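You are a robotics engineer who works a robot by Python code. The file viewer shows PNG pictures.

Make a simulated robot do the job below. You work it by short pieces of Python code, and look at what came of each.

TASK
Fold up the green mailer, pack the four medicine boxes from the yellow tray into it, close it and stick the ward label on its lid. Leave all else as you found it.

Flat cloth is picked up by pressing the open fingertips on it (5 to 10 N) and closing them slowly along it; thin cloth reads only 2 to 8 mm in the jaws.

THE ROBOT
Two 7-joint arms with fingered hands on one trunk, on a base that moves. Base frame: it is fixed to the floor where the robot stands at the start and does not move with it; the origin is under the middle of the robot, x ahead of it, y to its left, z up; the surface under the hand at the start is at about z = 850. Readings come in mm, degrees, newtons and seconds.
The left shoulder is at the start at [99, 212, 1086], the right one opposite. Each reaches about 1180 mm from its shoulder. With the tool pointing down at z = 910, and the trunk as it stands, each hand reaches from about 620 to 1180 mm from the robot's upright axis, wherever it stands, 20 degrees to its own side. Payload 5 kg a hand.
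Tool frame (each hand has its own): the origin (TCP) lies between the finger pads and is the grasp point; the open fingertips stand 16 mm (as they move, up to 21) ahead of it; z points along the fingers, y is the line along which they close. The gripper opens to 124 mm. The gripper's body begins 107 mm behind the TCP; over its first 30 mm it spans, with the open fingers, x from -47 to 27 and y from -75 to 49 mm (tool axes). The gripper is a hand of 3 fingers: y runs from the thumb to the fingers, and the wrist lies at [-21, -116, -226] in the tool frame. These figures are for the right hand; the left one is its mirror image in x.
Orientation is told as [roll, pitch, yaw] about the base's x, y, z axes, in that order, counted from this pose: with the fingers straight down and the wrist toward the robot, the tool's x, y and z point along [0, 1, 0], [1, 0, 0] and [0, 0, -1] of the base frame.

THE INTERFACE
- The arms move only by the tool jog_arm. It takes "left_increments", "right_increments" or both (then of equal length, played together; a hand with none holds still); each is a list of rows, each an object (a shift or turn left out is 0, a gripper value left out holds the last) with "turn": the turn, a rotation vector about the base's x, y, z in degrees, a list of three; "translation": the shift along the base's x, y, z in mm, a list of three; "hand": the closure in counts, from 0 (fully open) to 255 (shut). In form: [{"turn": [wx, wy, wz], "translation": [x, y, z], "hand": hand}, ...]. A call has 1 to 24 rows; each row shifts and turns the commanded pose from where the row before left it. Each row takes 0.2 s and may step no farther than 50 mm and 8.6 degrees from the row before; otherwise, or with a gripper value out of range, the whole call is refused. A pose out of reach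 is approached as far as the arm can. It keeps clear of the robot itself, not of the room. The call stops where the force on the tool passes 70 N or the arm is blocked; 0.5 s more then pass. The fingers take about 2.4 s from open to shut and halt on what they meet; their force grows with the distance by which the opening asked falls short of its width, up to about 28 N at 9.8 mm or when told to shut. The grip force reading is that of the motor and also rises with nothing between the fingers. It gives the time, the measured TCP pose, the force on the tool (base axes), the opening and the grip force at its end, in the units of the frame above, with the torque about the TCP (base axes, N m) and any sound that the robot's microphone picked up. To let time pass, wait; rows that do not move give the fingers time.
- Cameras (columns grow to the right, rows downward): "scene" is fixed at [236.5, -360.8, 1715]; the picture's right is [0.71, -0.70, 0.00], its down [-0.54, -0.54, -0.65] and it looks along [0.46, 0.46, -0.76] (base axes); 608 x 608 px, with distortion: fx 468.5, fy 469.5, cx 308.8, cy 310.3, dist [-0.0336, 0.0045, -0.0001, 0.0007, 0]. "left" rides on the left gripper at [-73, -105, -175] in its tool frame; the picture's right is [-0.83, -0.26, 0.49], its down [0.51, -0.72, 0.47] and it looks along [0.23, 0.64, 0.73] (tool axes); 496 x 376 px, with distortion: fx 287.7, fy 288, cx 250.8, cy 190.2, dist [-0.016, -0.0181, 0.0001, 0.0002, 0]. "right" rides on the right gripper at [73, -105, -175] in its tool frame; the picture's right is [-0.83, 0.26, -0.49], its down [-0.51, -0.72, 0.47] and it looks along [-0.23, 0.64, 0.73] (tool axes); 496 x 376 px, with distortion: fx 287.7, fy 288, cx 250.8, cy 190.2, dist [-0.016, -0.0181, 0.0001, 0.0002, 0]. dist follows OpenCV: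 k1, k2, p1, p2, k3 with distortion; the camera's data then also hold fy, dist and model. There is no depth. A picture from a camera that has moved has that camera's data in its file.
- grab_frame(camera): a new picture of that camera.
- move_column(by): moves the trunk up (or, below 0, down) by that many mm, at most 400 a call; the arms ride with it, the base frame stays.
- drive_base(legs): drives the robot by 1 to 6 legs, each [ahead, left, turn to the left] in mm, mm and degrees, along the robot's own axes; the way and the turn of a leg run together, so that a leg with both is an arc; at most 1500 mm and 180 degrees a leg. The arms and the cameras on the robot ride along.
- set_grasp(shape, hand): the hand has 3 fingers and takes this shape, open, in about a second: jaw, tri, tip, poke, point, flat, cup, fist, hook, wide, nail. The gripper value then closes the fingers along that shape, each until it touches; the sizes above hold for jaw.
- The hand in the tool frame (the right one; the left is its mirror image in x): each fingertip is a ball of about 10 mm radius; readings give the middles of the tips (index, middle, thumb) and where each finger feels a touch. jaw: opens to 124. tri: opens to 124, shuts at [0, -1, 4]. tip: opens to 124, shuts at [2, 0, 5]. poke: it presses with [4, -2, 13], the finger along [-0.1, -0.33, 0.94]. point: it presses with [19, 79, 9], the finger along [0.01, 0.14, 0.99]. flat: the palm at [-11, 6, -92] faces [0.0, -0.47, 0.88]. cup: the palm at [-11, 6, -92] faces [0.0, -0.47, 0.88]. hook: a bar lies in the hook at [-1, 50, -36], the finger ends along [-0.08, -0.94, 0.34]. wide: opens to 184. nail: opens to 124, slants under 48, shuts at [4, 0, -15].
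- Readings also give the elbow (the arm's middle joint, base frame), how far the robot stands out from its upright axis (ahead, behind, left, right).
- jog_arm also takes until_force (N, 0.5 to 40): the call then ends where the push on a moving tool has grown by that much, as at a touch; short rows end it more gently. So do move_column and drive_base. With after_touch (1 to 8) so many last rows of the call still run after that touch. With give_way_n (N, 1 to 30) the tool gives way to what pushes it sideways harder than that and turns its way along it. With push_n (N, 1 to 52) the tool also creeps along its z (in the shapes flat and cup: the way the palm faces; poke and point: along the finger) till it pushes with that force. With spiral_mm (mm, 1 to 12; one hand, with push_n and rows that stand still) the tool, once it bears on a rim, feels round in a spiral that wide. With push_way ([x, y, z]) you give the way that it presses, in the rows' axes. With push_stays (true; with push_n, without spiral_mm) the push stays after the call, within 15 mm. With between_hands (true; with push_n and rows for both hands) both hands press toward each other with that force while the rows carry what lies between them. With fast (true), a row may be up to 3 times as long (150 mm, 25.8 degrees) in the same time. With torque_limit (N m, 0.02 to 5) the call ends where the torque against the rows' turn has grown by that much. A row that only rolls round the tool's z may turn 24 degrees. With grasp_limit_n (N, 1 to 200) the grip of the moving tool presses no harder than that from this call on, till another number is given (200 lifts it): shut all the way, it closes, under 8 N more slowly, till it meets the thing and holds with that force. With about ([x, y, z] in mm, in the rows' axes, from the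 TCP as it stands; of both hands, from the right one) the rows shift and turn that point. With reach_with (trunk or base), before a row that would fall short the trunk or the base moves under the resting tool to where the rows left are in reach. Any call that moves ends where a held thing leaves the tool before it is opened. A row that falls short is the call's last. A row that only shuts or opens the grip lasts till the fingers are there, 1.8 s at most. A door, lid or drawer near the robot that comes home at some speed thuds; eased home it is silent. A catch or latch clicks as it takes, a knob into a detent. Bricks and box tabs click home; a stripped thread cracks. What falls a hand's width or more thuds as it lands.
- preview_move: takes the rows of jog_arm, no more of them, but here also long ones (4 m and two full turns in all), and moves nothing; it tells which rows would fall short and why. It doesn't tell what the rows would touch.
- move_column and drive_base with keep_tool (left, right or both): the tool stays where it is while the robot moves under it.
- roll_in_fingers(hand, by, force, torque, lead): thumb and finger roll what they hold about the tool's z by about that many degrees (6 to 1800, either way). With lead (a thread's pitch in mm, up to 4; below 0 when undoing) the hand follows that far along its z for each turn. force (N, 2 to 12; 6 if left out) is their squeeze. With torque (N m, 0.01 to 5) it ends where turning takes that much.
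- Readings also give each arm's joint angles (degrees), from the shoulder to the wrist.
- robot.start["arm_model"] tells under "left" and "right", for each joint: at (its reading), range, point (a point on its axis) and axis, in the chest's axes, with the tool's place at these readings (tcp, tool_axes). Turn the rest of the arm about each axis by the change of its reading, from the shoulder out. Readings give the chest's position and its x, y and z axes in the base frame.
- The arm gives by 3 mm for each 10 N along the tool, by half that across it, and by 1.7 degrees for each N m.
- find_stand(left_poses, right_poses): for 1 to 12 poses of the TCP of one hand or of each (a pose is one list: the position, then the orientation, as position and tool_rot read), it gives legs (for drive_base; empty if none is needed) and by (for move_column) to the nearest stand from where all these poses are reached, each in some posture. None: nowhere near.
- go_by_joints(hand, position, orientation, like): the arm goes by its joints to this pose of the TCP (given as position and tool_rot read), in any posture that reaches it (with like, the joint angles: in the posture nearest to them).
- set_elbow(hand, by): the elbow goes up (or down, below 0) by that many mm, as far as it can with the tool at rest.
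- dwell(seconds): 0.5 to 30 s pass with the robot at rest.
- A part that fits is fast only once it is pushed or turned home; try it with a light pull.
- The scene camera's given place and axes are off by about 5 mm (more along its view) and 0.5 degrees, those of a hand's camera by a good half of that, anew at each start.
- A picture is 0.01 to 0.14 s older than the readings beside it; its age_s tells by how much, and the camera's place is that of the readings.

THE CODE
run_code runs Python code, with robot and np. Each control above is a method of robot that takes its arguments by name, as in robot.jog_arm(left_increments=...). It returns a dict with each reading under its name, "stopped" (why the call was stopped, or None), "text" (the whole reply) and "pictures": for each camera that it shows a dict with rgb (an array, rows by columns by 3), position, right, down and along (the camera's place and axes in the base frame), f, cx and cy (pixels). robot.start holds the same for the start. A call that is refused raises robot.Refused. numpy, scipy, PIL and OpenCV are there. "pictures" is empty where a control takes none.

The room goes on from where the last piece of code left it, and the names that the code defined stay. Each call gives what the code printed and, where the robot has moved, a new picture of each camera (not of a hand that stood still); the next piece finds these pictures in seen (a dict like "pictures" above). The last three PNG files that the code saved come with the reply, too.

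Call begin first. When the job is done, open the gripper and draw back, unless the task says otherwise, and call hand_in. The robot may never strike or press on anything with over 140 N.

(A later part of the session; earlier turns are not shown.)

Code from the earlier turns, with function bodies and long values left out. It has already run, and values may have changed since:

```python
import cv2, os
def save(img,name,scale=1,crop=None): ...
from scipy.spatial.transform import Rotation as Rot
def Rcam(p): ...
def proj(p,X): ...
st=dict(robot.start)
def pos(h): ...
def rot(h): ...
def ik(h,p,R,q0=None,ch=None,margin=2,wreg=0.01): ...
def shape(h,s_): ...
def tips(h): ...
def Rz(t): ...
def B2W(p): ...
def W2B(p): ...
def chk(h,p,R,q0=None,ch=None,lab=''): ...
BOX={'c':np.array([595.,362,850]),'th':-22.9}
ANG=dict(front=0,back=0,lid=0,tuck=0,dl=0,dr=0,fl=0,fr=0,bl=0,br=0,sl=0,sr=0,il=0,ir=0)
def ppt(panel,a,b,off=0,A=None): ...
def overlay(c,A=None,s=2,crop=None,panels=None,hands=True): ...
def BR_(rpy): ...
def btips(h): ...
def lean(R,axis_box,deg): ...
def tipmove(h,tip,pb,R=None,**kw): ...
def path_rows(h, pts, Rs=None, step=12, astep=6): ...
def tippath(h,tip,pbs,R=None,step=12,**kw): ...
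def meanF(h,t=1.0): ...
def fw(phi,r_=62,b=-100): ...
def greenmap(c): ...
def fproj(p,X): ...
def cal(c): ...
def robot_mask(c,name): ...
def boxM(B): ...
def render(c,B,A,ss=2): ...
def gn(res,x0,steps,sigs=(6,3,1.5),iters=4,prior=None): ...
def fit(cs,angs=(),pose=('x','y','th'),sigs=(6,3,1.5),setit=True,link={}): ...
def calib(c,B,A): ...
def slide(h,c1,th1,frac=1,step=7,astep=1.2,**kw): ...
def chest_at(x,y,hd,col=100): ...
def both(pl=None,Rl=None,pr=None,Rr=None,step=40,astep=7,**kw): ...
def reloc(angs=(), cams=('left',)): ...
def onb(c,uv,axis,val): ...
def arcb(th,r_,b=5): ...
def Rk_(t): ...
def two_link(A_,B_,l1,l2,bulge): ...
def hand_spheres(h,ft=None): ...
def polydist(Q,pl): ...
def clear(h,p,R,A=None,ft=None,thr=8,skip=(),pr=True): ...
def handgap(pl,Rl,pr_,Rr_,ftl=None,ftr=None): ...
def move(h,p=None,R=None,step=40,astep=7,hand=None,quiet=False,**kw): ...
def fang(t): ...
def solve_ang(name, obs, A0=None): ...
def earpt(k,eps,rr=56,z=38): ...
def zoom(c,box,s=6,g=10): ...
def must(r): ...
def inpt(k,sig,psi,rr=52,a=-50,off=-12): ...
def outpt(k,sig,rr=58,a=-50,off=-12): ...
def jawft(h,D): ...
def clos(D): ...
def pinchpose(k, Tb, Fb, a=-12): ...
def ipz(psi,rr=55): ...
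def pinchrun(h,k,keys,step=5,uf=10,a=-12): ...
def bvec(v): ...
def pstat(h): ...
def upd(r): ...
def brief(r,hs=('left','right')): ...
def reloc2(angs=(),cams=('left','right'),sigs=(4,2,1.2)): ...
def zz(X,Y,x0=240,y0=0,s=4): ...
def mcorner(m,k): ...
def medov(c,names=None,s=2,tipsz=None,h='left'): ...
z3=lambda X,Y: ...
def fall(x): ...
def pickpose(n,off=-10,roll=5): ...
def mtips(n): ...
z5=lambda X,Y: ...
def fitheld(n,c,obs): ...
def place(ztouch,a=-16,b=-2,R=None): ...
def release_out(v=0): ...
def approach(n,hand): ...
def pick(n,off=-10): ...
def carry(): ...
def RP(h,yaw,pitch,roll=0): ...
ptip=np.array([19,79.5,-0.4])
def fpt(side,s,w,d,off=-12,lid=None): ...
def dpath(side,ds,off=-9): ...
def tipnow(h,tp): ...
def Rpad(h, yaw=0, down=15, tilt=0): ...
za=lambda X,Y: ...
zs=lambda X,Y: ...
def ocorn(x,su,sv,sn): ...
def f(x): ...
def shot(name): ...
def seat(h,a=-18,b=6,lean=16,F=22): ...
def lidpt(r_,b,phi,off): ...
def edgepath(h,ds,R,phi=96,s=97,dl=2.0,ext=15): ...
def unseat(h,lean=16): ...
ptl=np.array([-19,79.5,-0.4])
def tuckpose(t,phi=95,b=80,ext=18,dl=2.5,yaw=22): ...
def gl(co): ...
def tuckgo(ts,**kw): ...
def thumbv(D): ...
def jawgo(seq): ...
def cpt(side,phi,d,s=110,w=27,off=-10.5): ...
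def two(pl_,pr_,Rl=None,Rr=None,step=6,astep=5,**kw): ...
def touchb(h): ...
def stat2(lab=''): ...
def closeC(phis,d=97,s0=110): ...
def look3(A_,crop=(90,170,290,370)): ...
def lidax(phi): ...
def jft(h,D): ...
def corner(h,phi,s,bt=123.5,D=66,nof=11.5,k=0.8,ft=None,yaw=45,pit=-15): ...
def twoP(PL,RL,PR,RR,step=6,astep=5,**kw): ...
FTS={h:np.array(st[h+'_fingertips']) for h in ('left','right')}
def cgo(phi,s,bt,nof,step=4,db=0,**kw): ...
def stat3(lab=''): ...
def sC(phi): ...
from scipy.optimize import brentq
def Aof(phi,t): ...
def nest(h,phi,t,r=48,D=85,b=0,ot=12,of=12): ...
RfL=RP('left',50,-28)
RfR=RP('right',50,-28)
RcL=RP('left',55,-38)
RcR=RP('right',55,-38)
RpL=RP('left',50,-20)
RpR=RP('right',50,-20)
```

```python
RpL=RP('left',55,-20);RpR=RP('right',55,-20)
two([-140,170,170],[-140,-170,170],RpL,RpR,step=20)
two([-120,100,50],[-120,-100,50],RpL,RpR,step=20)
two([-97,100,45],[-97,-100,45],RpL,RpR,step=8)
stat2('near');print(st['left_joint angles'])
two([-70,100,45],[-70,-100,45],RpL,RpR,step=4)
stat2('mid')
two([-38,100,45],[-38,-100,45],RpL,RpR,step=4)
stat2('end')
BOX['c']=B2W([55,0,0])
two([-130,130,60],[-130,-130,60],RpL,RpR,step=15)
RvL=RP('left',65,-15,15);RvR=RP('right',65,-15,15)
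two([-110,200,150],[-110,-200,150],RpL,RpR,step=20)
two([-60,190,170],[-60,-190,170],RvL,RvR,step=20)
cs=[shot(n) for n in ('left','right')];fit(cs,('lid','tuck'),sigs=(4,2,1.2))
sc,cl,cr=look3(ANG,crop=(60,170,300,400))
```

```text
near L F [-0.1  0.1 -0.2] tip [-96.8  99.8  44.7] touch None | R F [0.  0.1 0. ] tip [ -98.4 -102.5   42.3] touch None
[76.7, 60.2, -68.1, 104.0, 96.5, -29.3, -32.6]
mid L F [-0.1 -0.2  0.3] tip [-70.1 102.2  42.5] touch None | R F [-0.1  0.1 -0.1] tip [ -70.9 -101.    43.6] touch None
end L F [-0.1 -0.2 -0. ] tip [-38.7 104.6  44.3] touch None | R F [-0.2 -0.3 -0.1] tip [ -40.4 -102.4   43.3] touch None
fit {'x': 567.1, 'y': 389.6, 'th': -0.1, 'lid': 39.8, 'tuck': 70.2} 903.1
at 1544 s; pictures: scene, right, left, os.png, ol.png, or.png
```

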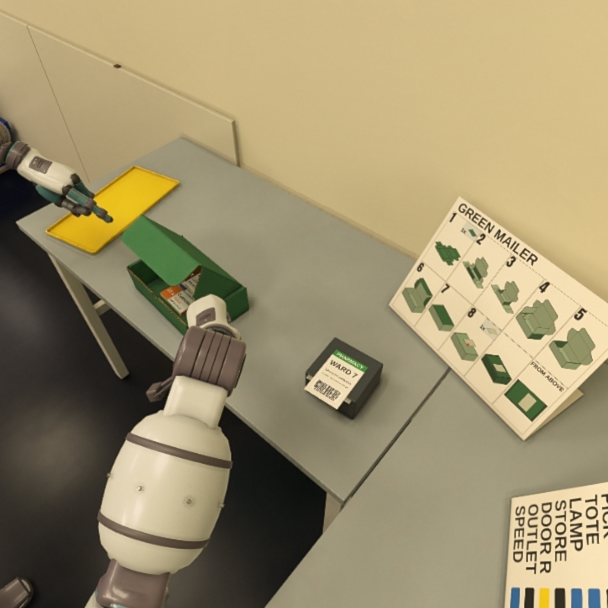

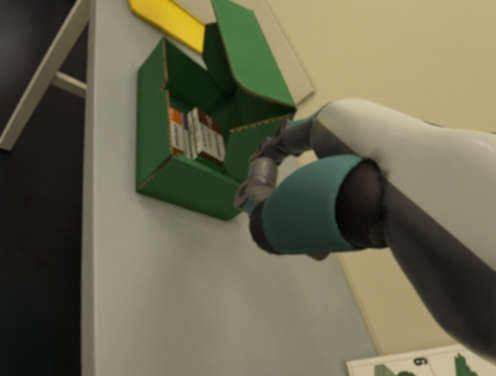

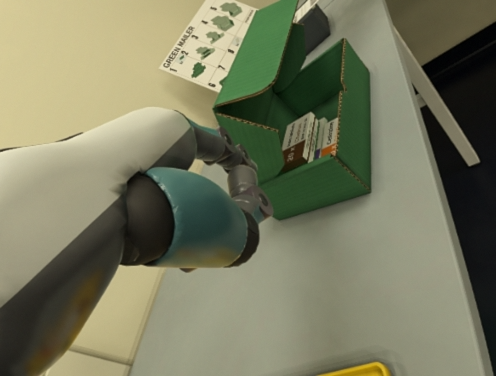

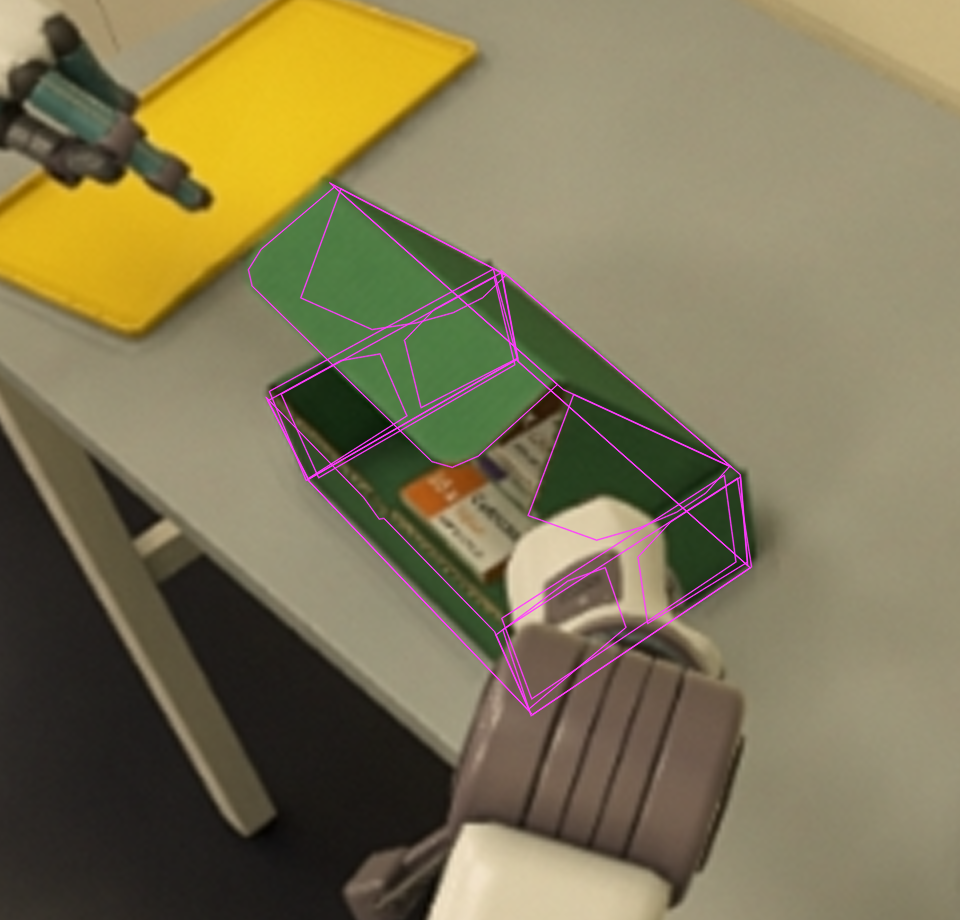

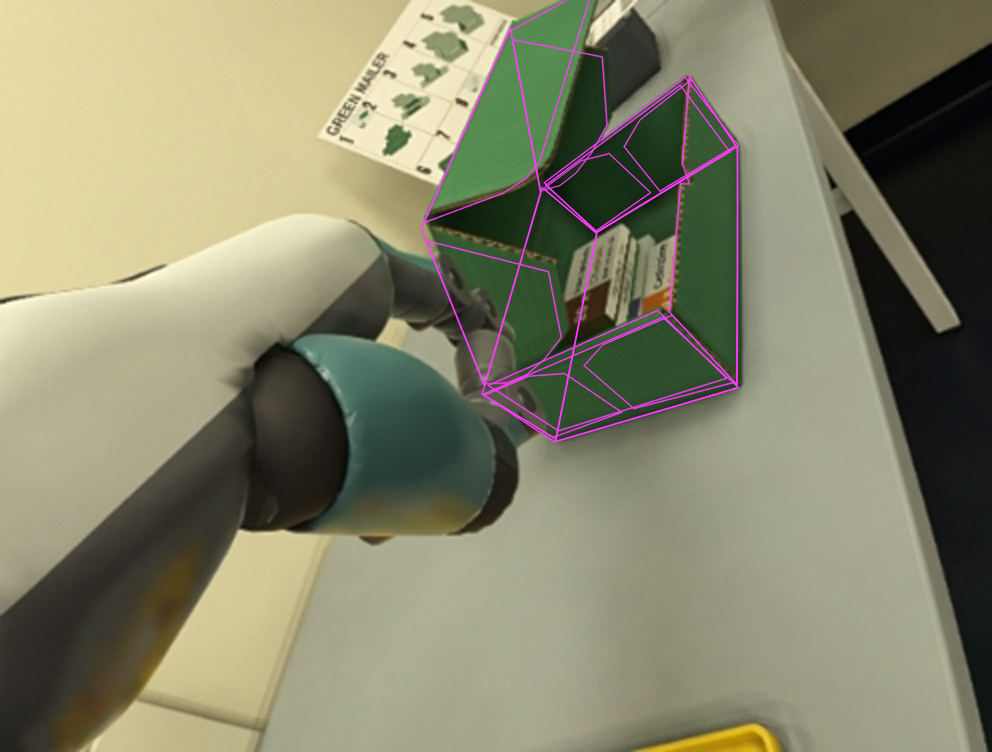

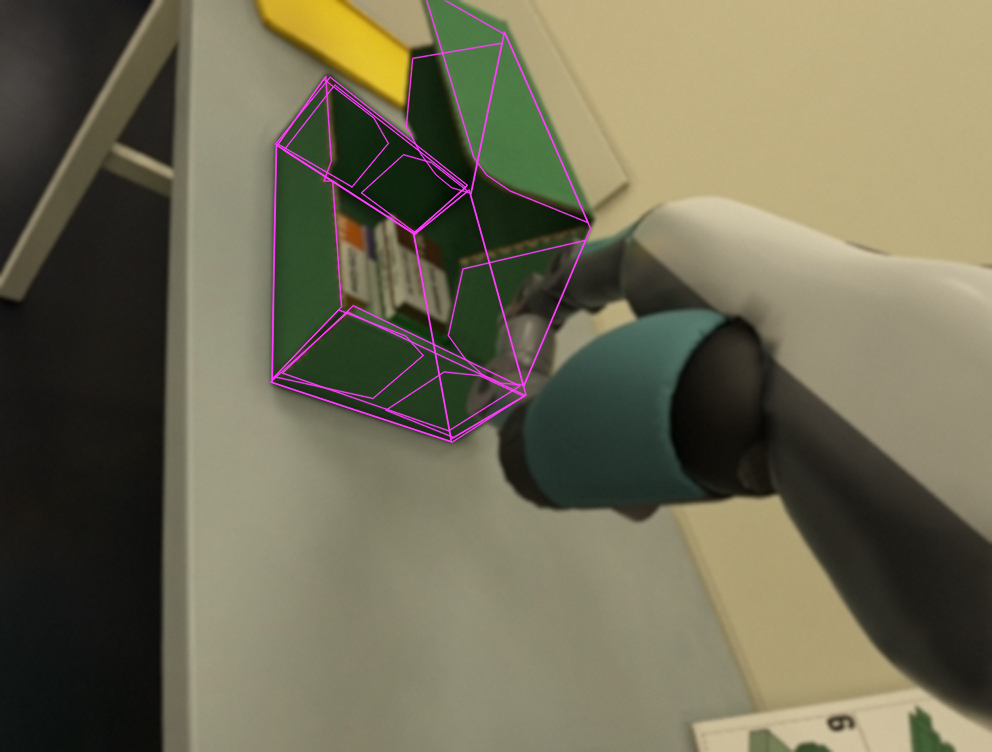

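```python
ftL=np.array(st['left_fingertips']);print(ftL)
for yaw,pitch,roll in ((70,-30,0),(80,-30,0),(90,-30,0),(75,-20,0),(75,-20,-15),(85,-25,-15),(85,-15,0),(90,-15,-10)):
    R=RP('left',yaw,pitch,roll);P=B2W([95.5,10,58])-R@ptl
    print(yaw,pitch,roll);clear('left',P,R,ANG,thr=15);chk('left',P,R,st['left_joint angles'])
    print([handgap(P,R,*nest('right',phi,t)[:2],ftl=ftL,ftr=jft('right',85)) for phi,t in ((54,75),(30,98))])
for phi,t in ((54,72),(33,90),(22.5,98)):
    P,R,s,th=nest('right',phi,t);chk('right',P,R,st['right_joint angles'])
```

```text
[[-18.7  77.2   0.3]
 [ 14.6  -8.9 -68.5]
 [-22.4  37.  -32. ]]
70 -30 0
left [90. 81. 18.] {'back:thumbT': -4, 'back:middleT': -6, 'back:indexT': -8, 'back:index': -2, 'back:middle': 8, 'lid:thumbT': 5, 'lid:middleT': -2, 'lid:palm': -7, 'lid:indexT': -8, 'lid:index': -6, 'lid:middle': 8, 'dl:thumbT': -1, 'dl:middleT': 0, 'dl:palm': -7, 'dl:index': 15, 'dl:thumb': -5, 'bl:thumbT': -11, 'bl:middleT': -6, 'bl:thumb': -16, 'sl:thumbT': -9, 'sl:middleT': -3, 'sl:thumb': -14, 'il:thumbT': -9, 'il:middleT': 3, 'il:thumb': -14}
 left [657.1 470.5 867.9] [  0.  -30.  -70.1] q [ 89.  16. -50.  29. 118. -64. -87.] err 0.0 0.0 elb [ 168.  691. 1081.] wr [ 605.  678. 1005.]
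[(84, 'index', 'indexT'), (80, 'index', 'indexT')]
80 -30 0
left [102.  81.  18.] {'back:thumbT': -12, 'back:middleT': 14, 'back:indexT': -3, 'back:index': 0, 'back:thumb': 1, 'lid:thumbT': 2, 'lid:palm': 8, 'lid:indexT': -3, 'lid:index': -1, 'lid:thumb': 8, 'dl:thumbT': 0, 'dl:palm': 8, 'dl:thumb': 0, 'bl:thumbT': -10, 'bl:middleT': 14, 'bl:thumb': -12, 'sl:thumbT': -9, 'sl:thumb': -14, 'il:thumbT': -11, 'il:thumb': -7}
 left [669.5 470.4 867.9] [  0.  -30.  -80.1] q [  97.    9.  -63.    9.  133.  -73. -101.] err 10.6 5.1 elb [ 199.  627. 1133.] wr [ 622.  677. 1013.]
[(91, 'index', 'indexT'), (87, 'index', 'indexT')]
90 -30 0
left [115.  79.  18.] {'back:thumbT': -8, 'back:indexT': 1, 'back:index': 5, 'back:thumb': -8, 'lid:thumbT': 4, 'lid:indexT': 2, 'lid:index': 5, 'lid:thumb': 7, 'dl:thumbT': 6, 'dl:thumb': 8, 'bl:thumbT': -8, 'bl:thumb': -8, 'sl:thumbT': -5, 'sl:thumb': -8, 'il:thumbT': 0, 'il:thumb': 0}
 left [681.7 468.1 867.9] [  0.  -30.  -90.1] q [  98.    8.  -65.    9.  132.  -74. -105.] err 25.5 12.4 elb [ 201.  623. 1139.] wr [ 626.  669. 1024.]
[(97, 'index', 'indexT'), (93, 'index', 'indexT')]
75 -20 0
left [95. 87. 30.] {'back:thumbT': -8, 'back:middleT': 9, 'back:indexT': -3, 'back:index': 5, 'back:thumb': 11, 'lid:thumbT': -5, 'lid:middleT': 10, 'lid:palm': 13, 'lid:indexT': -3, 'lid:index': 2, 'lid:thumb': -1, 'dl:thumbT': -12, 'dl:middleT': 10, 'dl:palm': 13, 'dl:thumb': -10, 'bl:thumbT': -7, 'bl:middleT': 11, 'bl:thumb': -12, 'sl:thumbT': -9, 'sl:middleT': 12, 'sl:thumb': -14, 'il:thumbT': -9, 'il:thumb': -12}
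 left [661.8 476.4 880.4] [  0.  -20.  -75.1] q [ 98.   8. -53.  12. 112. -73. -90.] err 0.2 0.1 elb [ 202.  629. 1146.] wr [ 634.  661. 1053.]
[(77, 'index', 'indexT'), (79, 'index', 'indexT')]
75 -20 -15
left [94. 85. 26.] {'back:thumbT': -12, 'back:indexT': 1, 'back:index': 10, 'back:thumb': -4, 'lid:thumbT': -9, 'lid:indexT': 3, 'lid:index': 10, 'lid:thumb': -3, 'dl:thumbT': -8, 'dl:thumb': -5, 'bl:thumbT': -6, 'bl:thumb': -10, 'sl:thumbT': -9, 'sl:thumb': -14, 'il:thumbT': -11, 'il:thumb': -8}
 left [661.5 474.6 875.8] [-15.  -20.  -75.1] q [100.   8. -71.   9. 130. -75. -85.] err 18.9 9.2 elb [ 204.  620. 1152.] wr [ 633.  663. 1049.]
[(93, 'index', 'indexT'), (92, 'index', 'indexT')]
85 -25 -15
left [108.  81.  20.] {'back:thumbT': -3, 'back:indexT': 1, 'back:index': 14, 'back:thumb': -5, 'lid:thumbT': -1, 'lid:indexT': 7, 'lid:index': 14, 'lid:thumb': 2, 'dl:thumbT': 1, 'dl:thumb': 3, 'bl:thumbT': -3, 'bl:thumb': -5, 'sl:thumbT': 0, 'sl:thumb': -4, 'il:thumbT': 5, 'il:thumb': 4}
 left [674.8 470.6 869.6] [-15.  -25.  -85.1] q [ 99.   8. -70.   9. 131. -76. -93.] err 34.6 16.9 elb [ 203.  620. 1148.] wr [ 631.  662. 1041.]
[(102, 'index', 'indexT'), (99, 'indexT', 'indexT')]
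85 -15 0
left [108.  88.  37.] {'back:thumbT': -10, 'back:indexT': 0, 'back:index': 11, 'back:thumb': -1, 'lid:thumbT': -10, 'lid:indexT': 0, 'lid:index': 9, 'lid:thumb': -6, 'dl:thumbT': -9, 'dl:thumb': -6, 'bl:thumbT': 3, 'bl:thumb': -1, 'sl:thumbT': 0, 'sl:thumb': -5, 'il:thumbT': -2, 'il:thumb': -3}
 left [675.  477.5 887. ] [  0.  -15.  -85.1] q [102.   7. -71.   9. 123. -74. -96.] err 12.9 6.2 elb [ 209.  610. 1168.] wr [ 642.  644. 1080.]
[(78, 'index', 'indexT'), (83, 'index', 'indexT')]
90 -15 -10
left [114.  86.  34.] {'back:thumbT': 1, 'back:indexT': 1, 'back:thumb': 3, 'lid:thumbT': 1, 'lid:indexT': 6, 'lid:thumb': 6, 'dl:thumbT': 6, 'dl:thumb': 6, 'bl:thumbT': 8, 'bl:thumb': 5, 'sl:thumbT': 9, 'sl:thumb': 4, 'il:thumbT': 12, 'il:thumb': 9}
 left [681.4 475.3 883.9] [-10.  -15.  -90.1] q [102.   6. -66.   9. 116. -77. -94.] err 31.8 15.6 elb [ 210.  606. 1170.] wr [ 643.  637. 1085.]
[(92, 'index', 'indexT'), (94, 'index', 'indexT')]
 right [ 554.7  389.6 1042.4] [-0.  13.6 -0.1] q [  92.   12.  -47.   75.   38. -101.   42.] err 0.0 0.0 elb [ 203.   91. 1104.] wr [ 495.  368. 1289.]
 right [527.7 389.7 991.6] [  0.  -12.9  -0.1] q [ 75.  16. -45.  99.  10. -88.  47.] err 0.0 0.0 elb [130.  52. 982.] wr [ 365.  369. 1186.]
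 right [523.7 389.7 965.1] [ -0.  -24.5  -0.1] q [ 62.  12. -38. 103.  -7. -78.  42.] err 0.0 0.0 elb [ 65.  83. 904.] wr [ 325.  369. 1122.]
at 1544 s; pictures: none, as the robot has not moved
```

```python
ptl2=ftL[0].copy()
res=[]
for yaw in (55,65,75,85):
  for pitch in (-35,-20,-5,10):
    for roll in (-30,-15,0,15):
        R=RP('left',yaw,pitch,roll);P=B2W([95.5,65,62])-R@ptl2
        o=clear('left',P,R,ANG,thr=30,pr=False)
        oth=min([v for k,v in o.items() if not k.endswith('indexT')]+[30]);it=min(v for k,v in o.items() if k.endswith('indexT'))
        if oth<6 or it<-1: continue
        q,ep,er=ik('left',P,R,st['left_joint angles'],None,margin=4,wreg=0.02)
        print(yaw,pitch,roll,oth,it,q.round(),round(ep,1),round(er,1),[handgap(P,R,*nest('right',phi,t,b=55)[:2],ftl=ftL,ftr=jft('right',85))[0] for phi,t in ((54,75),(30,98))])
for phi,t in ((54,72),(33,90),(22.5,98)):
    P,R,s,th=nest('right',phi,t,b=55);chk('right',P,R,st['right_joint angles'])
print(st['chest position'],st['stands out'],st['robot x, y, heading'])
```

```text
65 10 -30 7 1 [106.   8. -75.   9. 111. -82. -55.] 25.6 12.6 [83, 83]
75 10 -30 12 1 [106.   7. -73.   9. 106. -83. -63.] 36.3 17.9 [90, 89]
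75 10 -15 7 1 [107.   6. -72.   9. 101. -80. -70.] 19.5 9.6 [71, 80]
85 -35 -30 9 1 [ 97.  11. -64.   9. 133. -81. -91.] 58.5 28.9 [111, 99]
85 -20 -30 8 1 [101.  10. -65.   9. 122. -82. -85.] 52.6 25.9 [106, 99]
85 -5 -30 11 1 [104.   8. -67.   9. 110. -83. -78.] 48.4 23.9 [100, 98]
85 10 -30 17 1 [107.   6. -71.   9. 101. -84. -72.] 46.2 22.8 [95, 94]
85 10 -15 12 1 [108.   5. -73.   9. 101. -81. -79.] 28.5 14.1 [75, 86]
 right [ 554.7  444.6 1042.4] [-0.  13.6 -0.1] q [  94.    7.  -49.   71.   36. -100.   44.] err 0.0 0.0 elb [ 210.  133. 1114.] wr [ 495.  423. 1289.]
 right [527.8 444.7 991.6] [  0.  -12.9  -0.1] q [ 77.  12. -49.  95.   9. -89.  50.] err 0.0 0.0 elb [146.  90. 993.] wr [ 365.  424. 1186.]
 right [523.8 444.7 965.1] [ -0.  -24.5  -0.1] q [ 62.   5. -38. 100. -13. -79.  40.] err 0.0 0.0 elb [ 66. 141. 899.] wr [ 325.  424. 1122.]
[-271.0, 360.9, 1271.8] [851.0, 260.0, 692.0, 657.0] [-318.9, 360.1, 2.2]
at 1544 s; pictures: none, as the robot has not moved
```

```python
NE=[nest('right',phi,t,b=30)[:2] for phi,t in ((56,72),(30,98))]
out=[]
for D in (144,100,21):
 ftj=jft('left',D)
 for yaw in (30,45,60,75,90):
  for pitch in (-20,-5,10,25):
    for roll in (-30,-15,0):
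        R=RP('left',yaw,pitch,roll);P=B2W([95.5,60,62])-R@ftj[0]
        o=clear('left',P,R,ANG,ftj,thr=30,pr=False)
        oth=min([v for k,v in o.items() if not k.endswith('indexT')]+[30]);it=min(v for k,v in o.items() if k.endswith('indexT'))
        if oth<5 or it<-1: continue
        q,ep,er=ik('left',P,R,st['left_joint angles'],None,margin=4,wreg=0.02)
        out.append((round(ep,1),D,yaw,pitch,roll,oth,it,q.round().tolist(),[handgap(P,R,*n_,ftl=ftj,ftr=jft('right',85))[0] for n_ in NE]))
for o in sorted(out)[:25]: print(o)
```

```text
(np.float64(0.0), 100, 60, -20, -15, 8, 0, [96.0, 14.0, -54.0, 22.0, 114.0, -71.0, -70.0], [76, 84])
(np.float64(0.0), 100, 60, 10, 0, 9, 0, [104.0, 16.0, -75.0, 38.0, 92.0, -69.0, -44.0], [32, 56])
(np.float64(0.0), 100, 75, -5, 0, 14, -1, [102.0, 12.0, -64.0, 23.0, 104.0, -73.0, -76.0], [45, 70])
(np.float64(0.0), 144, 45, -5, -30, 15, 1, [96.0, 19.0, -61.0, 30.0, 111.0, -72.0, -40.0], [88, 91])
(np.float64(0.0), 144, 45, 10, -15, 17, 1, [102.0, 19.0, -73.0, 40.0, 97.0, -71.0, -26.0], [56, 76])
(np.float64(0.0), 144, 60, -5, -15, 15, 0, [100.0, 14.0, -63.0, 23.0, 106.0, -75.0, -59.0], [73, 83])
(np.float64(0.0), 144, 60, 25, 0, 20, 1, [109.0, 6.0, -79.0, 23.0, 87.0, -80.0, -46.0], [21, 51])
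(np.float64(0.1), 144, 75, 10, 0, 15, -1, [106.0, 8.0, -71.0, 19.0, 96.0, -78.0, -70.0], [39, 70])
(np.float64(0.5), 100, 60, -5, -15, 13, 1, [103.0, 7.0, -61.0, 10.0, 105.0, -76.0, -64.0], [66, 85])
(np.float64(0.7), 100, 75, 10, 0, 17, 0, [107.0, 3.0, -70.0, 10.0, 95.0, -77.0, -74.0], [33, 69])
(np.float64(1.6), 100, 60, 25, 0, 9, 1, [109.0, -1.0, -78.0, 9.0, 86.0, -78.0, -53.0], [10, 41])
(np.float64(2.1), 144, 45, 10, -30, 15, 1, [105.0, 7.0, -70.0, 9.0, 109.0, -81.0, -38.0], [86, 94])
(np.float64(3.3), 144, 45, 25, -15, 16, 1, [109.0, 2.0, -74.0, 9.0, 91.0, -83.0, -34.0], [25, 77])
(np.float64(3.4), 144, 60, 10, -15, 21, 1, [107.0, 5.0, -69.0, 9.0, 99.0, -80.0, -56.0], [62, 84])
(np.float64(4.3), 144, 75, 25, 0, 18, 0, [110.0, -0.0, -77.0, 9.0, 88.0, -81.0, -69.0], [28, 67])
(np.float64(6.5), 100, 75, 25, 0, 18, 1, [110.0, -2.0, -78.0, 9.0, 88.0, -79.0, -68.0], [27, 59])
(np.float64(6.7), 100, 60, 10, -15, 12, 1, [107.0, 4.0, -70.0, 9.0, 100.0, -78.0, -55.0], [62, 88])
(np.float64(10.5), 144, 90, 25, 0, 17, -1, [110.0, -1.0, -79.0, 9.0, 90.0, -81.0, -84.0], [29, 66])
(np.float64(10.9), 100, 90, 10, 0, 16, -1, [108.0, 2.0, -72.0, 9.0, 98.0, -79.0, -89.0], [34, 68])
(np.float64(10.9), 144, 90, 10, 0, 17, -1, [108.0, 3.0, -73.0, 9.0, 99.0, -80.0, -90.0], [44, 72])
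(np.float64(11.1), 100, 90, 25, 0, 14, -1, [110.0, -2.0, -78.0, 9.0, 89.0, -79.0, -83.0], [27, 61])
(np.float64(11.5), 21, 90, 10, 0, 6, -1, [107.0, -0.0, -73.0, 9.0, 98.0, -77.0, -87.0], [28, 60])
(np.float64(12.4), 21, 90, -5, 0, 6, -1, [106.0, 3.0, -72.0, 9.0, 113.0, -77.0, -93.0], [32, 67])
(np.float64(12.6), 21, 90, 25, 0, 7, -1, [108.0, -4.0, -74.0, 9.0, 84.0, -78.0, -81.0], [4, 50])
(np.float64(12.8), 144, 60, 25, -15, 20, 1, [110.0, 2.0, -77.0, 9.0, 93.0, -83.0, -48.0], [40, 88])
at 1544 s; pictures: none, as the robot has not moved
```

```python
twoP(pos('left')+[0,40,50],rot('left'),pos('right')+[0,-40,90],rot('right'),step=20)
shape('left','jaw');shape('right','jaw')
upd(robot.jog_arm(right_increments=[{'hand':clos(85)}]*2,left_increments=[{'hand':0}]*2))
ftj=np.array(st['left_fingertips']);print(ftj,np.array(st['right_fingertips']))
RbL=RP('left',45,0,-20);PbL=B2W([97,50,62])-RbL@ftj[0]
clear('left',PbL,RbL,ANG,thr=25);chk('left',PbL,RbL,st['left_joint angles'])
w1=PbL+bvec([10,90,110]) if callable(bvec) else None
w2=PbL+bvec([14,20,50]);w3=PbL+bvec([10,5,0])
from scipy.spatial.transform import Slerp
def pathchk(h,wps,A=None,thr=10,n=6):
    p0,R0_=pos(h),rot(h);worst={}
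    for p,R in wps:
        sl=Slerp([0,1],Rot.from_matrix([R0_,R]))
        for u in np.linspace(0,1,n)[1:]:
            for k,v in clear(h,p0+(p-p0)*u,sl(u).as_matrix(),A,thr=thr,pr=False).items(): worst[k]=min(v,worst.get(k,99))
        p0,R0_=p,R
    print(h,'path',worst);return worst
wl=[(w1,RbL),(w2,RbL),(w3,RbL)]
o=pathchk('left',wl)
if min(list(o.values())+[99])>4:
    for p,R in wl: move('left',p,R,step=20,astep=5)
    print(btips('left'),st['left_joint angles'])
```

```text
[[ -7.5  71.3   3.3]
 [ 16.4  72.3   4.4]
 [ -0.2 -71.7   2.6]] [[  7.8  41.7   3.5]
 [-15.3  42.3   4.8]
 [  0.2 -43.2   4. ]]
left [ 52. 106.  63.] {'back:middleT': 19, 'back:indexT': 1, 'back:index': 21, 'lid:middleT': 22, 'lid:indexT': 1, 'lid:index': 16, 'lid:thumb': 22, 'dl:thumb': 22, 'bl:thumbT': 21, 'fl:thumbT': 22, 'sl:thumbT': 18}
 left [619.6 495.7 912.5] [-20.    0.  -45.1] q [ 98.  22. -68.  43. 104. -66. -31.] err 0.0 0.0 elb [ 174.  736. 1142.] wr [ 607.  646. 1117.]
left path {}
L: p[ 630.2  583.5 1023.2] r[-20.1  -0.1 -45.4] F[ 0.4 -1.   0.1] w117.0 g0.1 | 
L: p[633.6 515.9 961.6] r[-19.6  -0.1 -45. ] F[0.7 0.7 0.3] w117.0 g0.0 | 
L: p[631.7 502.2 914.1] r[-20.3   0.  -44.9] F[-0.1  0.   0.7] w117.0 g0.0 | 
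[[109.2  56.6  63.6]
 [125.5  71.6  54.3]
 [ 12.8 162.5  61.7]] [98.4, 19.9, -66.7, 37.5, 103.9, -66.9, -33.6]
at 1557 s; pictures: scene, right, left
```

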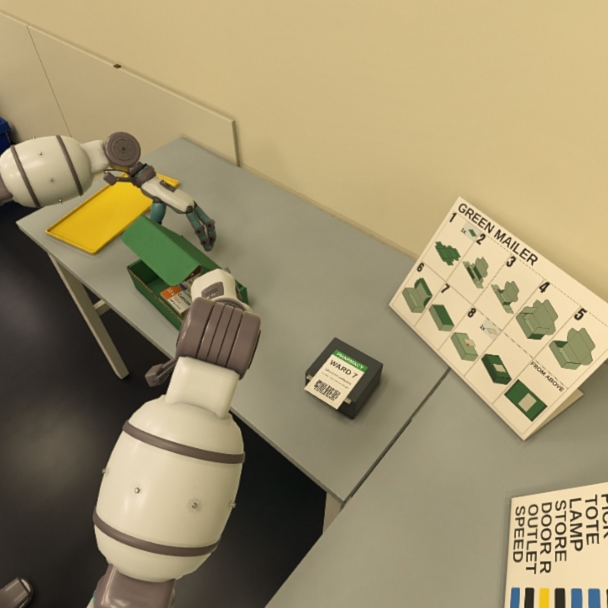

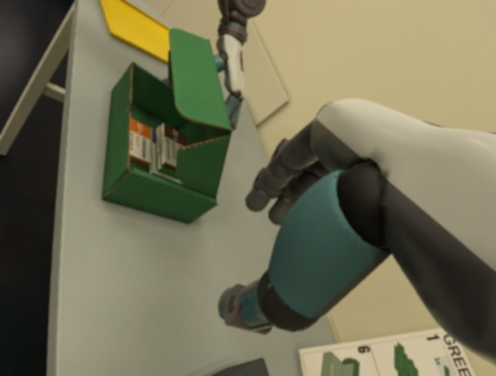

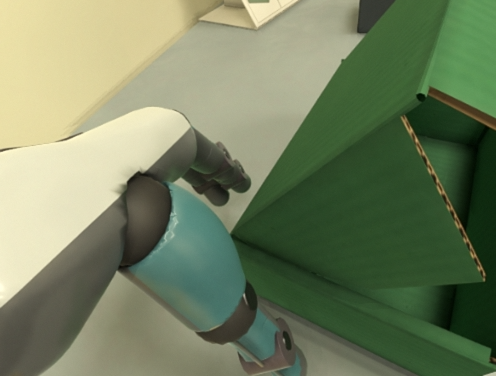

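```python
d=np.array([96.5,50,62])-btips('left')[0];move('left',pos('left')+bvec(d),RbL,step=4)
print(btips('left'))
phi0=180-ANG['back']-ANG['lid'];print(phi0,ANG['tuck'])
bN=45
P,R,s,th=nest('right',phi0,72,b=bN)
wr=[(pos('right')+[-10,0,50],rot('right')),(P-R[:,2]*70+bvec([0,-100,0]),R),(P-R[:,2]*60,R),(P-R[:,2]*20,R)]
o=pathchk('right',wr,ANG,thr=15)
print([handgap(pos('left'),rot('left'),p,R_) for p,R_ in wr])
if min(list(o.values())+[99])>6:
    for p,R_ in wr: move('right',p,R_,step=20,astep=5)
print(btips('right'),st['right_joint angles'],btips('left'))
sc,cl,cr=look3(ANG,crop=(60,170,300,400))
```

```text
L: p[617.7 494.7 910.9] r[-20.2   0.  -44.8] F[ 0.7 -0.5  0.1] w117.0 g0.1 | 
[[ 95.3  49.2  60.4]
 [111.6  64.2  51.1]
 [ -1.3 154.8  58.5]]
53.7290207525765 70.18898461965189
right path {'tuck:thumbT': 15}
[(398, 'palm', 'indexT'), (149, 'palm', 'indexT'), (70, 'palm', 'indexT'), (54, 'palm', 'indexT')]
R: p[ 482.    81.8 1145. ] r[-15.3 -14.8  65.5] F[-0.2 -1.3  0.3] w64.9 g0.0 | 
R: p[ 571.4  334.2 1108.8] r[-0.2 13.5 -0.2] F[ 1.2  0.  -0.8] w64.9 g0.1 | 
R: p[ 567.7  434.6 1100.8] r[-0.3 13.3 -0.2] F[ 0.  -0.9  0.7] w64.9 g0.0 | 
R: p[ 559.6  434.6 1062. ] r[ 0.5 13.3  0.2] F[-0.3  0.1  0.1] w64.9 g0.0 | 
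[[ 32.1  52.6 197.8]
 [ 32.5  29.9 197.5]
 [-50.5  45.  218. ]] [99.9, 11.1, -56.9, 71.1, 46.0, -96.3, 48.0] [[ 95.6  49.2  61.7]
 [111.9  64.1  52.4]
 [ -1.  154.8  59.6]]
at 1568 s; pictures: scene, right, left, os.png, ol.png, or.png
```

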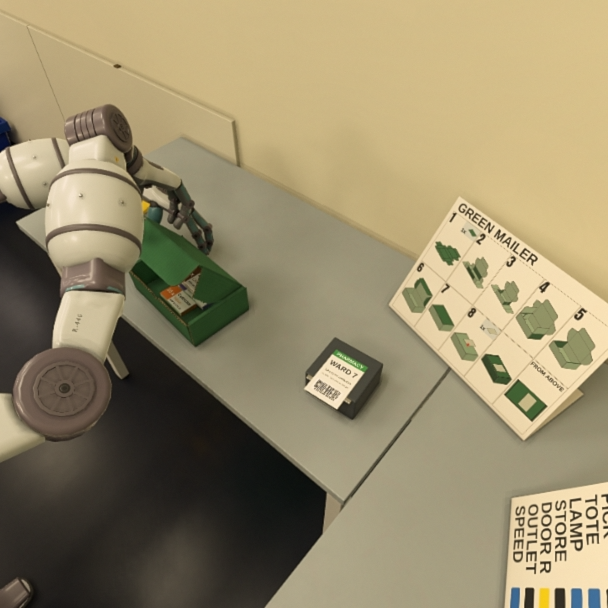

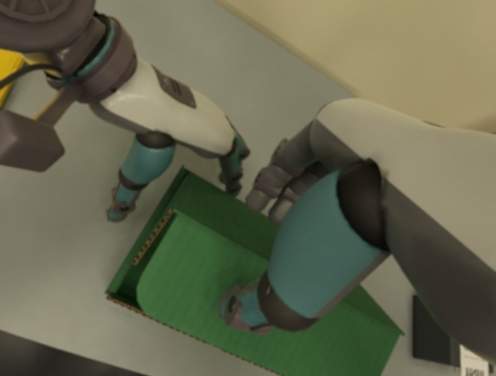

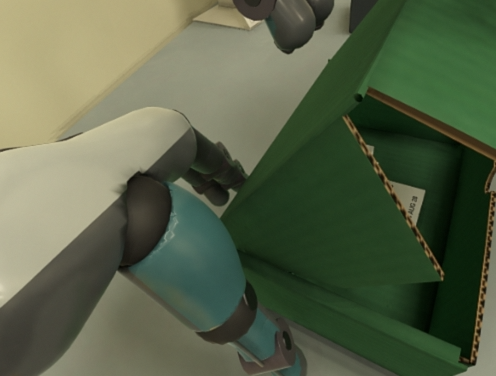

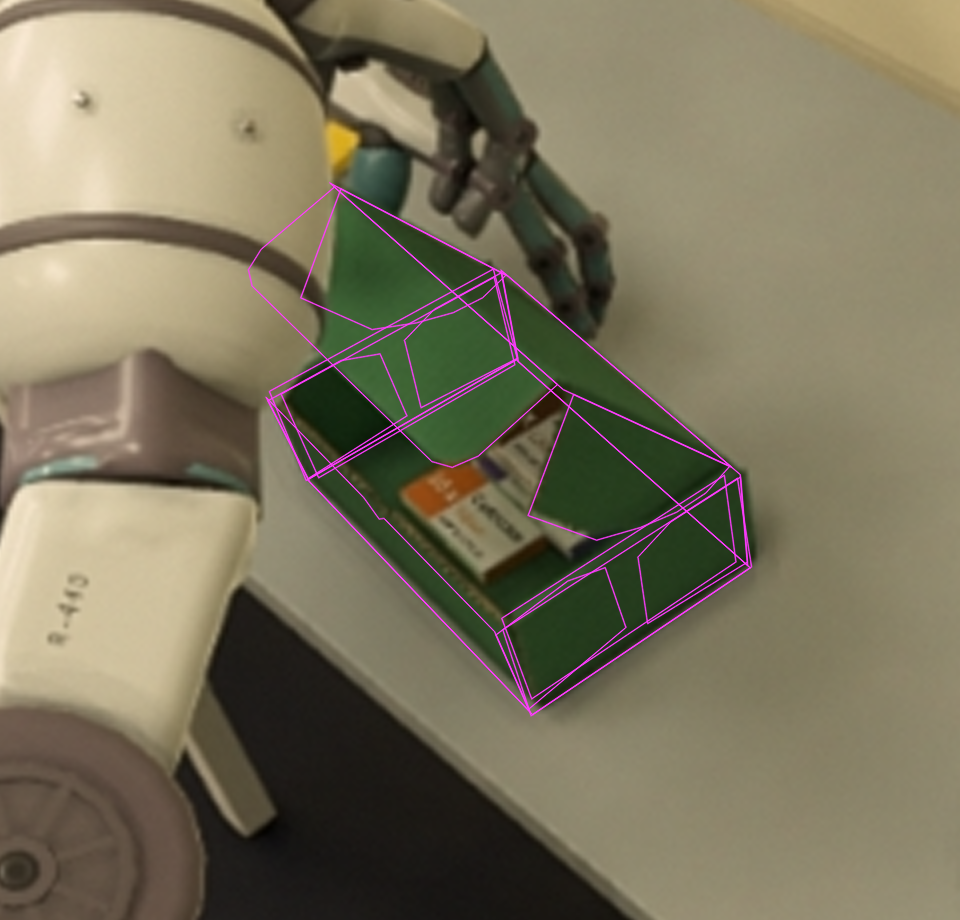

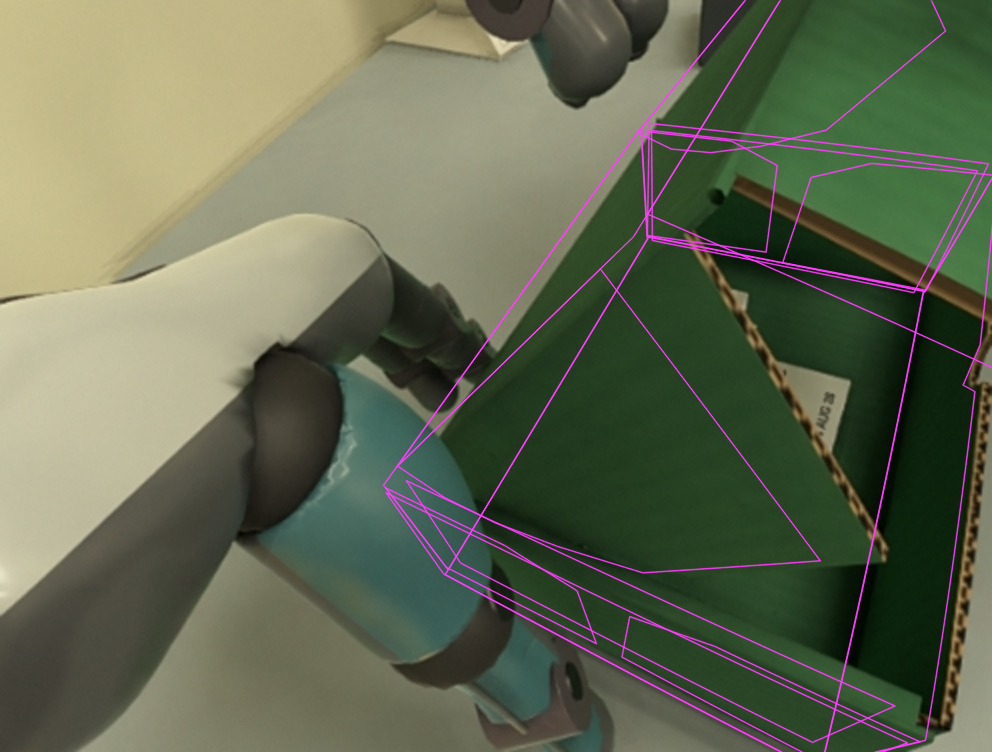

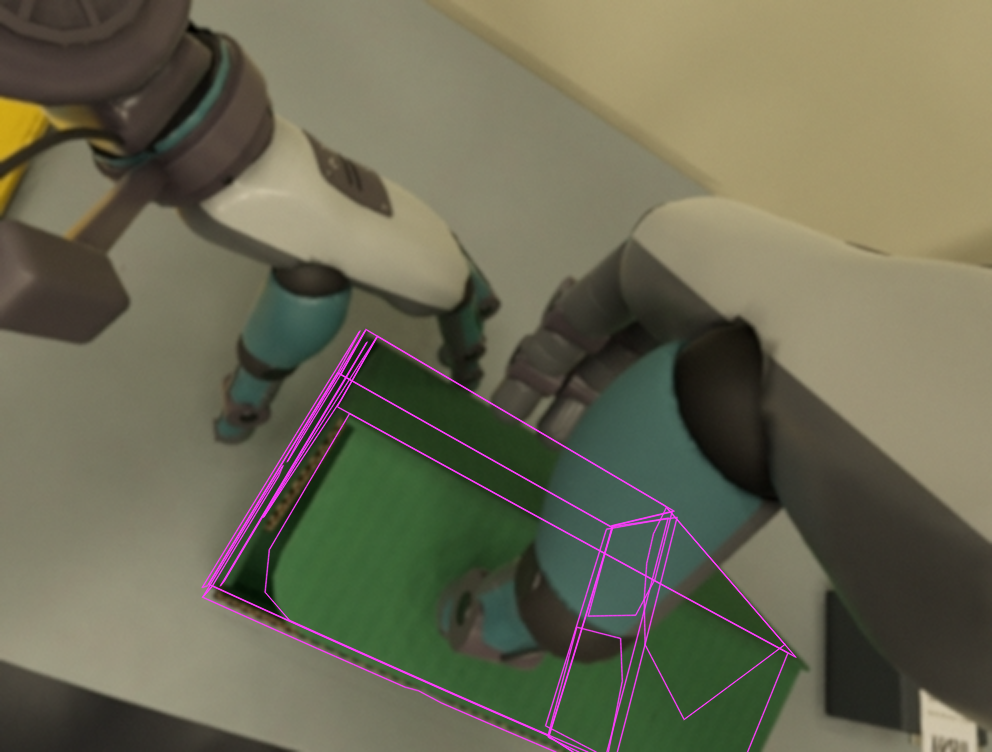

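```python
def mark(c,pts,s=2,im=None,r=10):
    if im is None: im=cv2.resize(np.ascontiguousarray(c['rgb']),None,fx=s,fy=s,interpolation=cv2.INTER_CUBIC)
    for p in pts:
        d=(np.array(p)-c['position'])@Rcam(c).T
        if d[2]<10: continue
        uv=(proj(c,np.array([p]))[0]+.5)*s-.5
        cv2.circle(im,(int(uv[0]),int(uv[1])),max(2,int(r*c['f']/d[2]*s)),(255,0,0),1,cv2.LINE_AA)
    return im
pts=list(tips('left'))+list(tips('right'))
print('camL',W2B(cl['position']),'camR',W2B(cr['position']))
B1,A1=fit([cl],('lid','tuck'),pose=('x','y','z'),setit=False)
B2,A2=fit([cr],(),setit=False);B3,A3=fit([sc],(),setit=False)
save(mark(cl,pts),'ol.png');save(mark(cr,pts),'or.png');save(mark(sc,pts,4)[680:1500,300:1200],'os.png')
```

```text
camL [-30.3 172.8 250.9] camR [-71.8 116.5 406.2]
fit {'x': 563.6, 'y': 384.4, 'z': 840.0, 'lid': 37.4, 'tuck': 41.8} 2010.3
fit {'x': 571.0, 'y': 385.1, 'th': -1.4} 351.5
fit {'x': 571.5, 'y': 395.1, 'th': 0.3} 1111.4
at 1568 s; pictures: ol.png, or.png, os.png
```

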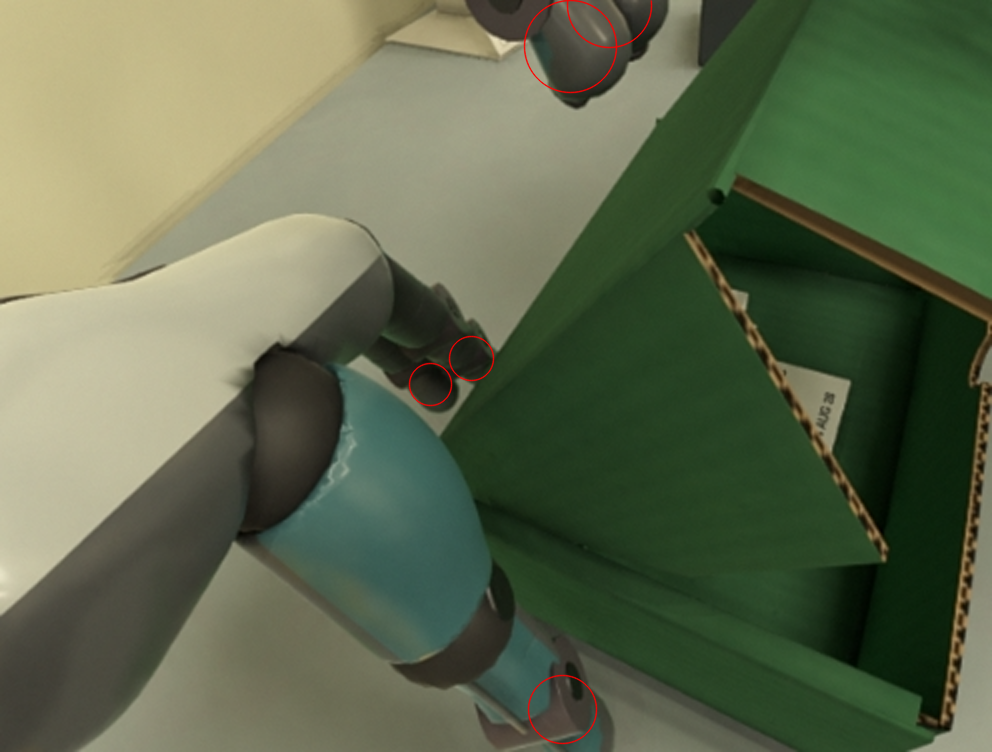

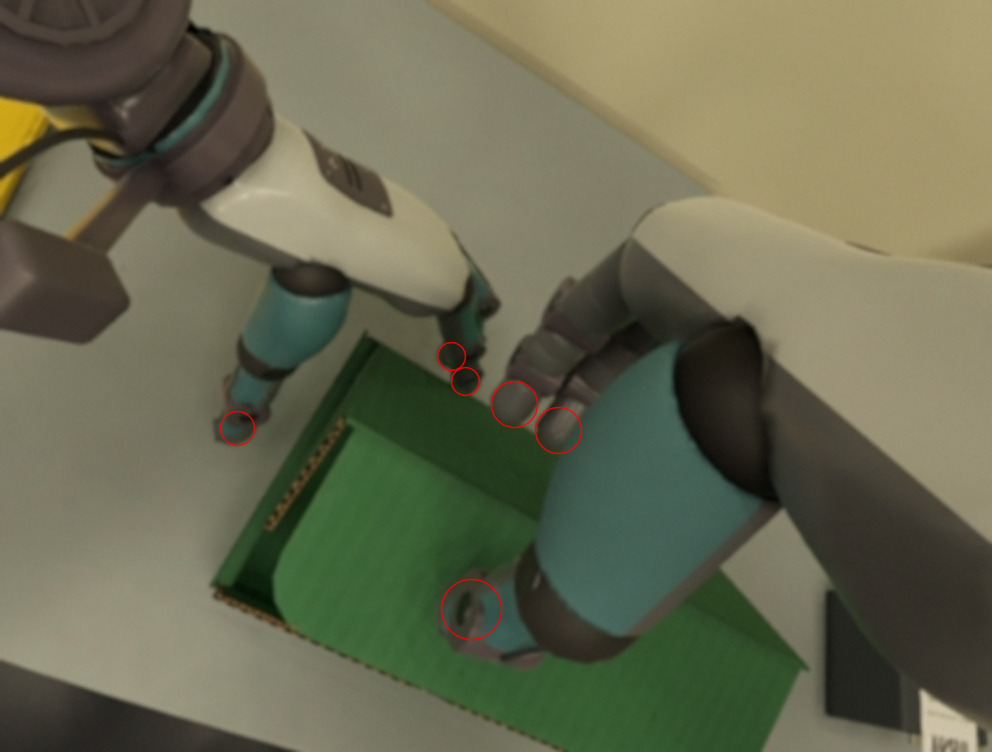

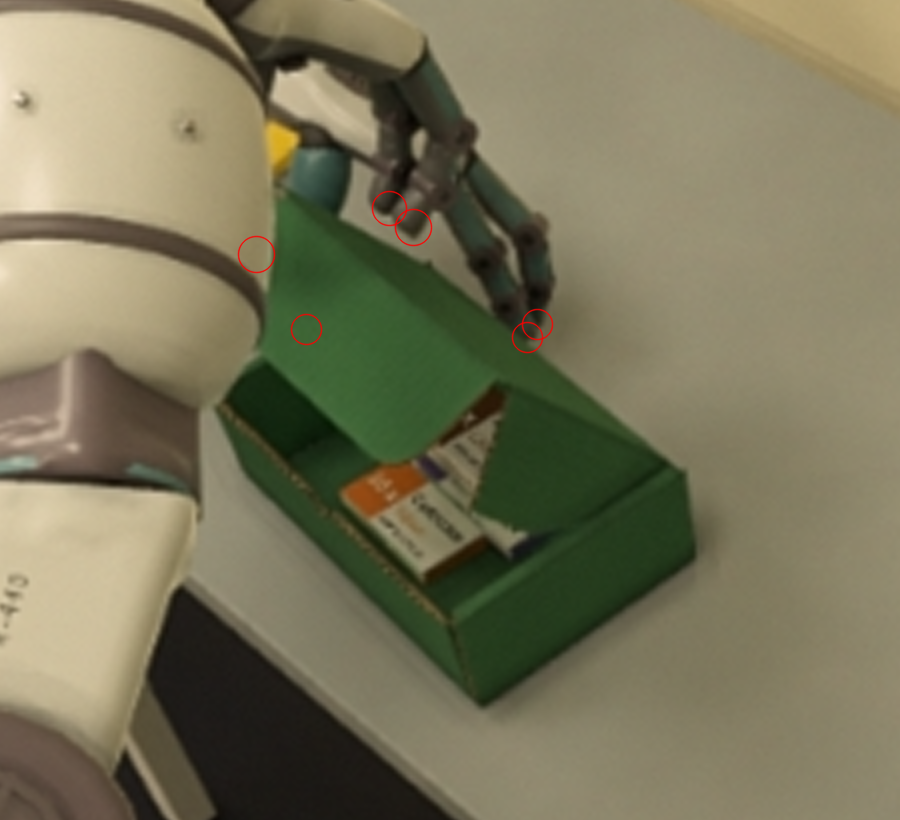

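```python
save(zoom(cr,(95,150,215,320),6),'or.png');save(zoom(cl,(320,60,496,376),3),'ol.png')
for nm,p in (('frontL',ppt('front',-157,123,0)),('K',ppt('lid',309.5,115,0)),('dl0',ppt('dl',301,115,0)),('dl1',ppt('dl',280,183.5,0)),('hingeL',ppt('back',156,123,0)),('notch',ppt('front',-157,11,0)),('backR',ppt('back',156,-123,0))):
    print(nm,p.round(1),proj(cl,B2W(p)[None]).round(1),proj(cr,B2W(p)[None]).round(1))
```

```text
frontL [-83.8 123.   79.4] [[462.3 369.7]] [[100.8 298.1]]
K [ -7.  115.  202.1] [[316.3 117.9]] [[168.1 202.8]]
dl0 [ -2.  115.  195.3] [[299.7 134. ]] [[169.9 199.6]]
dl1 [-44.8 117.4 137.8] [[409.7 279.9]] [[131.3 258.1]]
hingeL [ 83.8 123.   78.4] [[191.3 242.1]] [[182.5 164.2]]
notch [-83.8  11.   79.4] [[487.  195.3]] [[202.1 343.1]]
backR [  83.8 -123.    78.4] [[320.   63.4]] [[336.5 255.1]]
at 1568 s; pictures: or.png, ol.png
```

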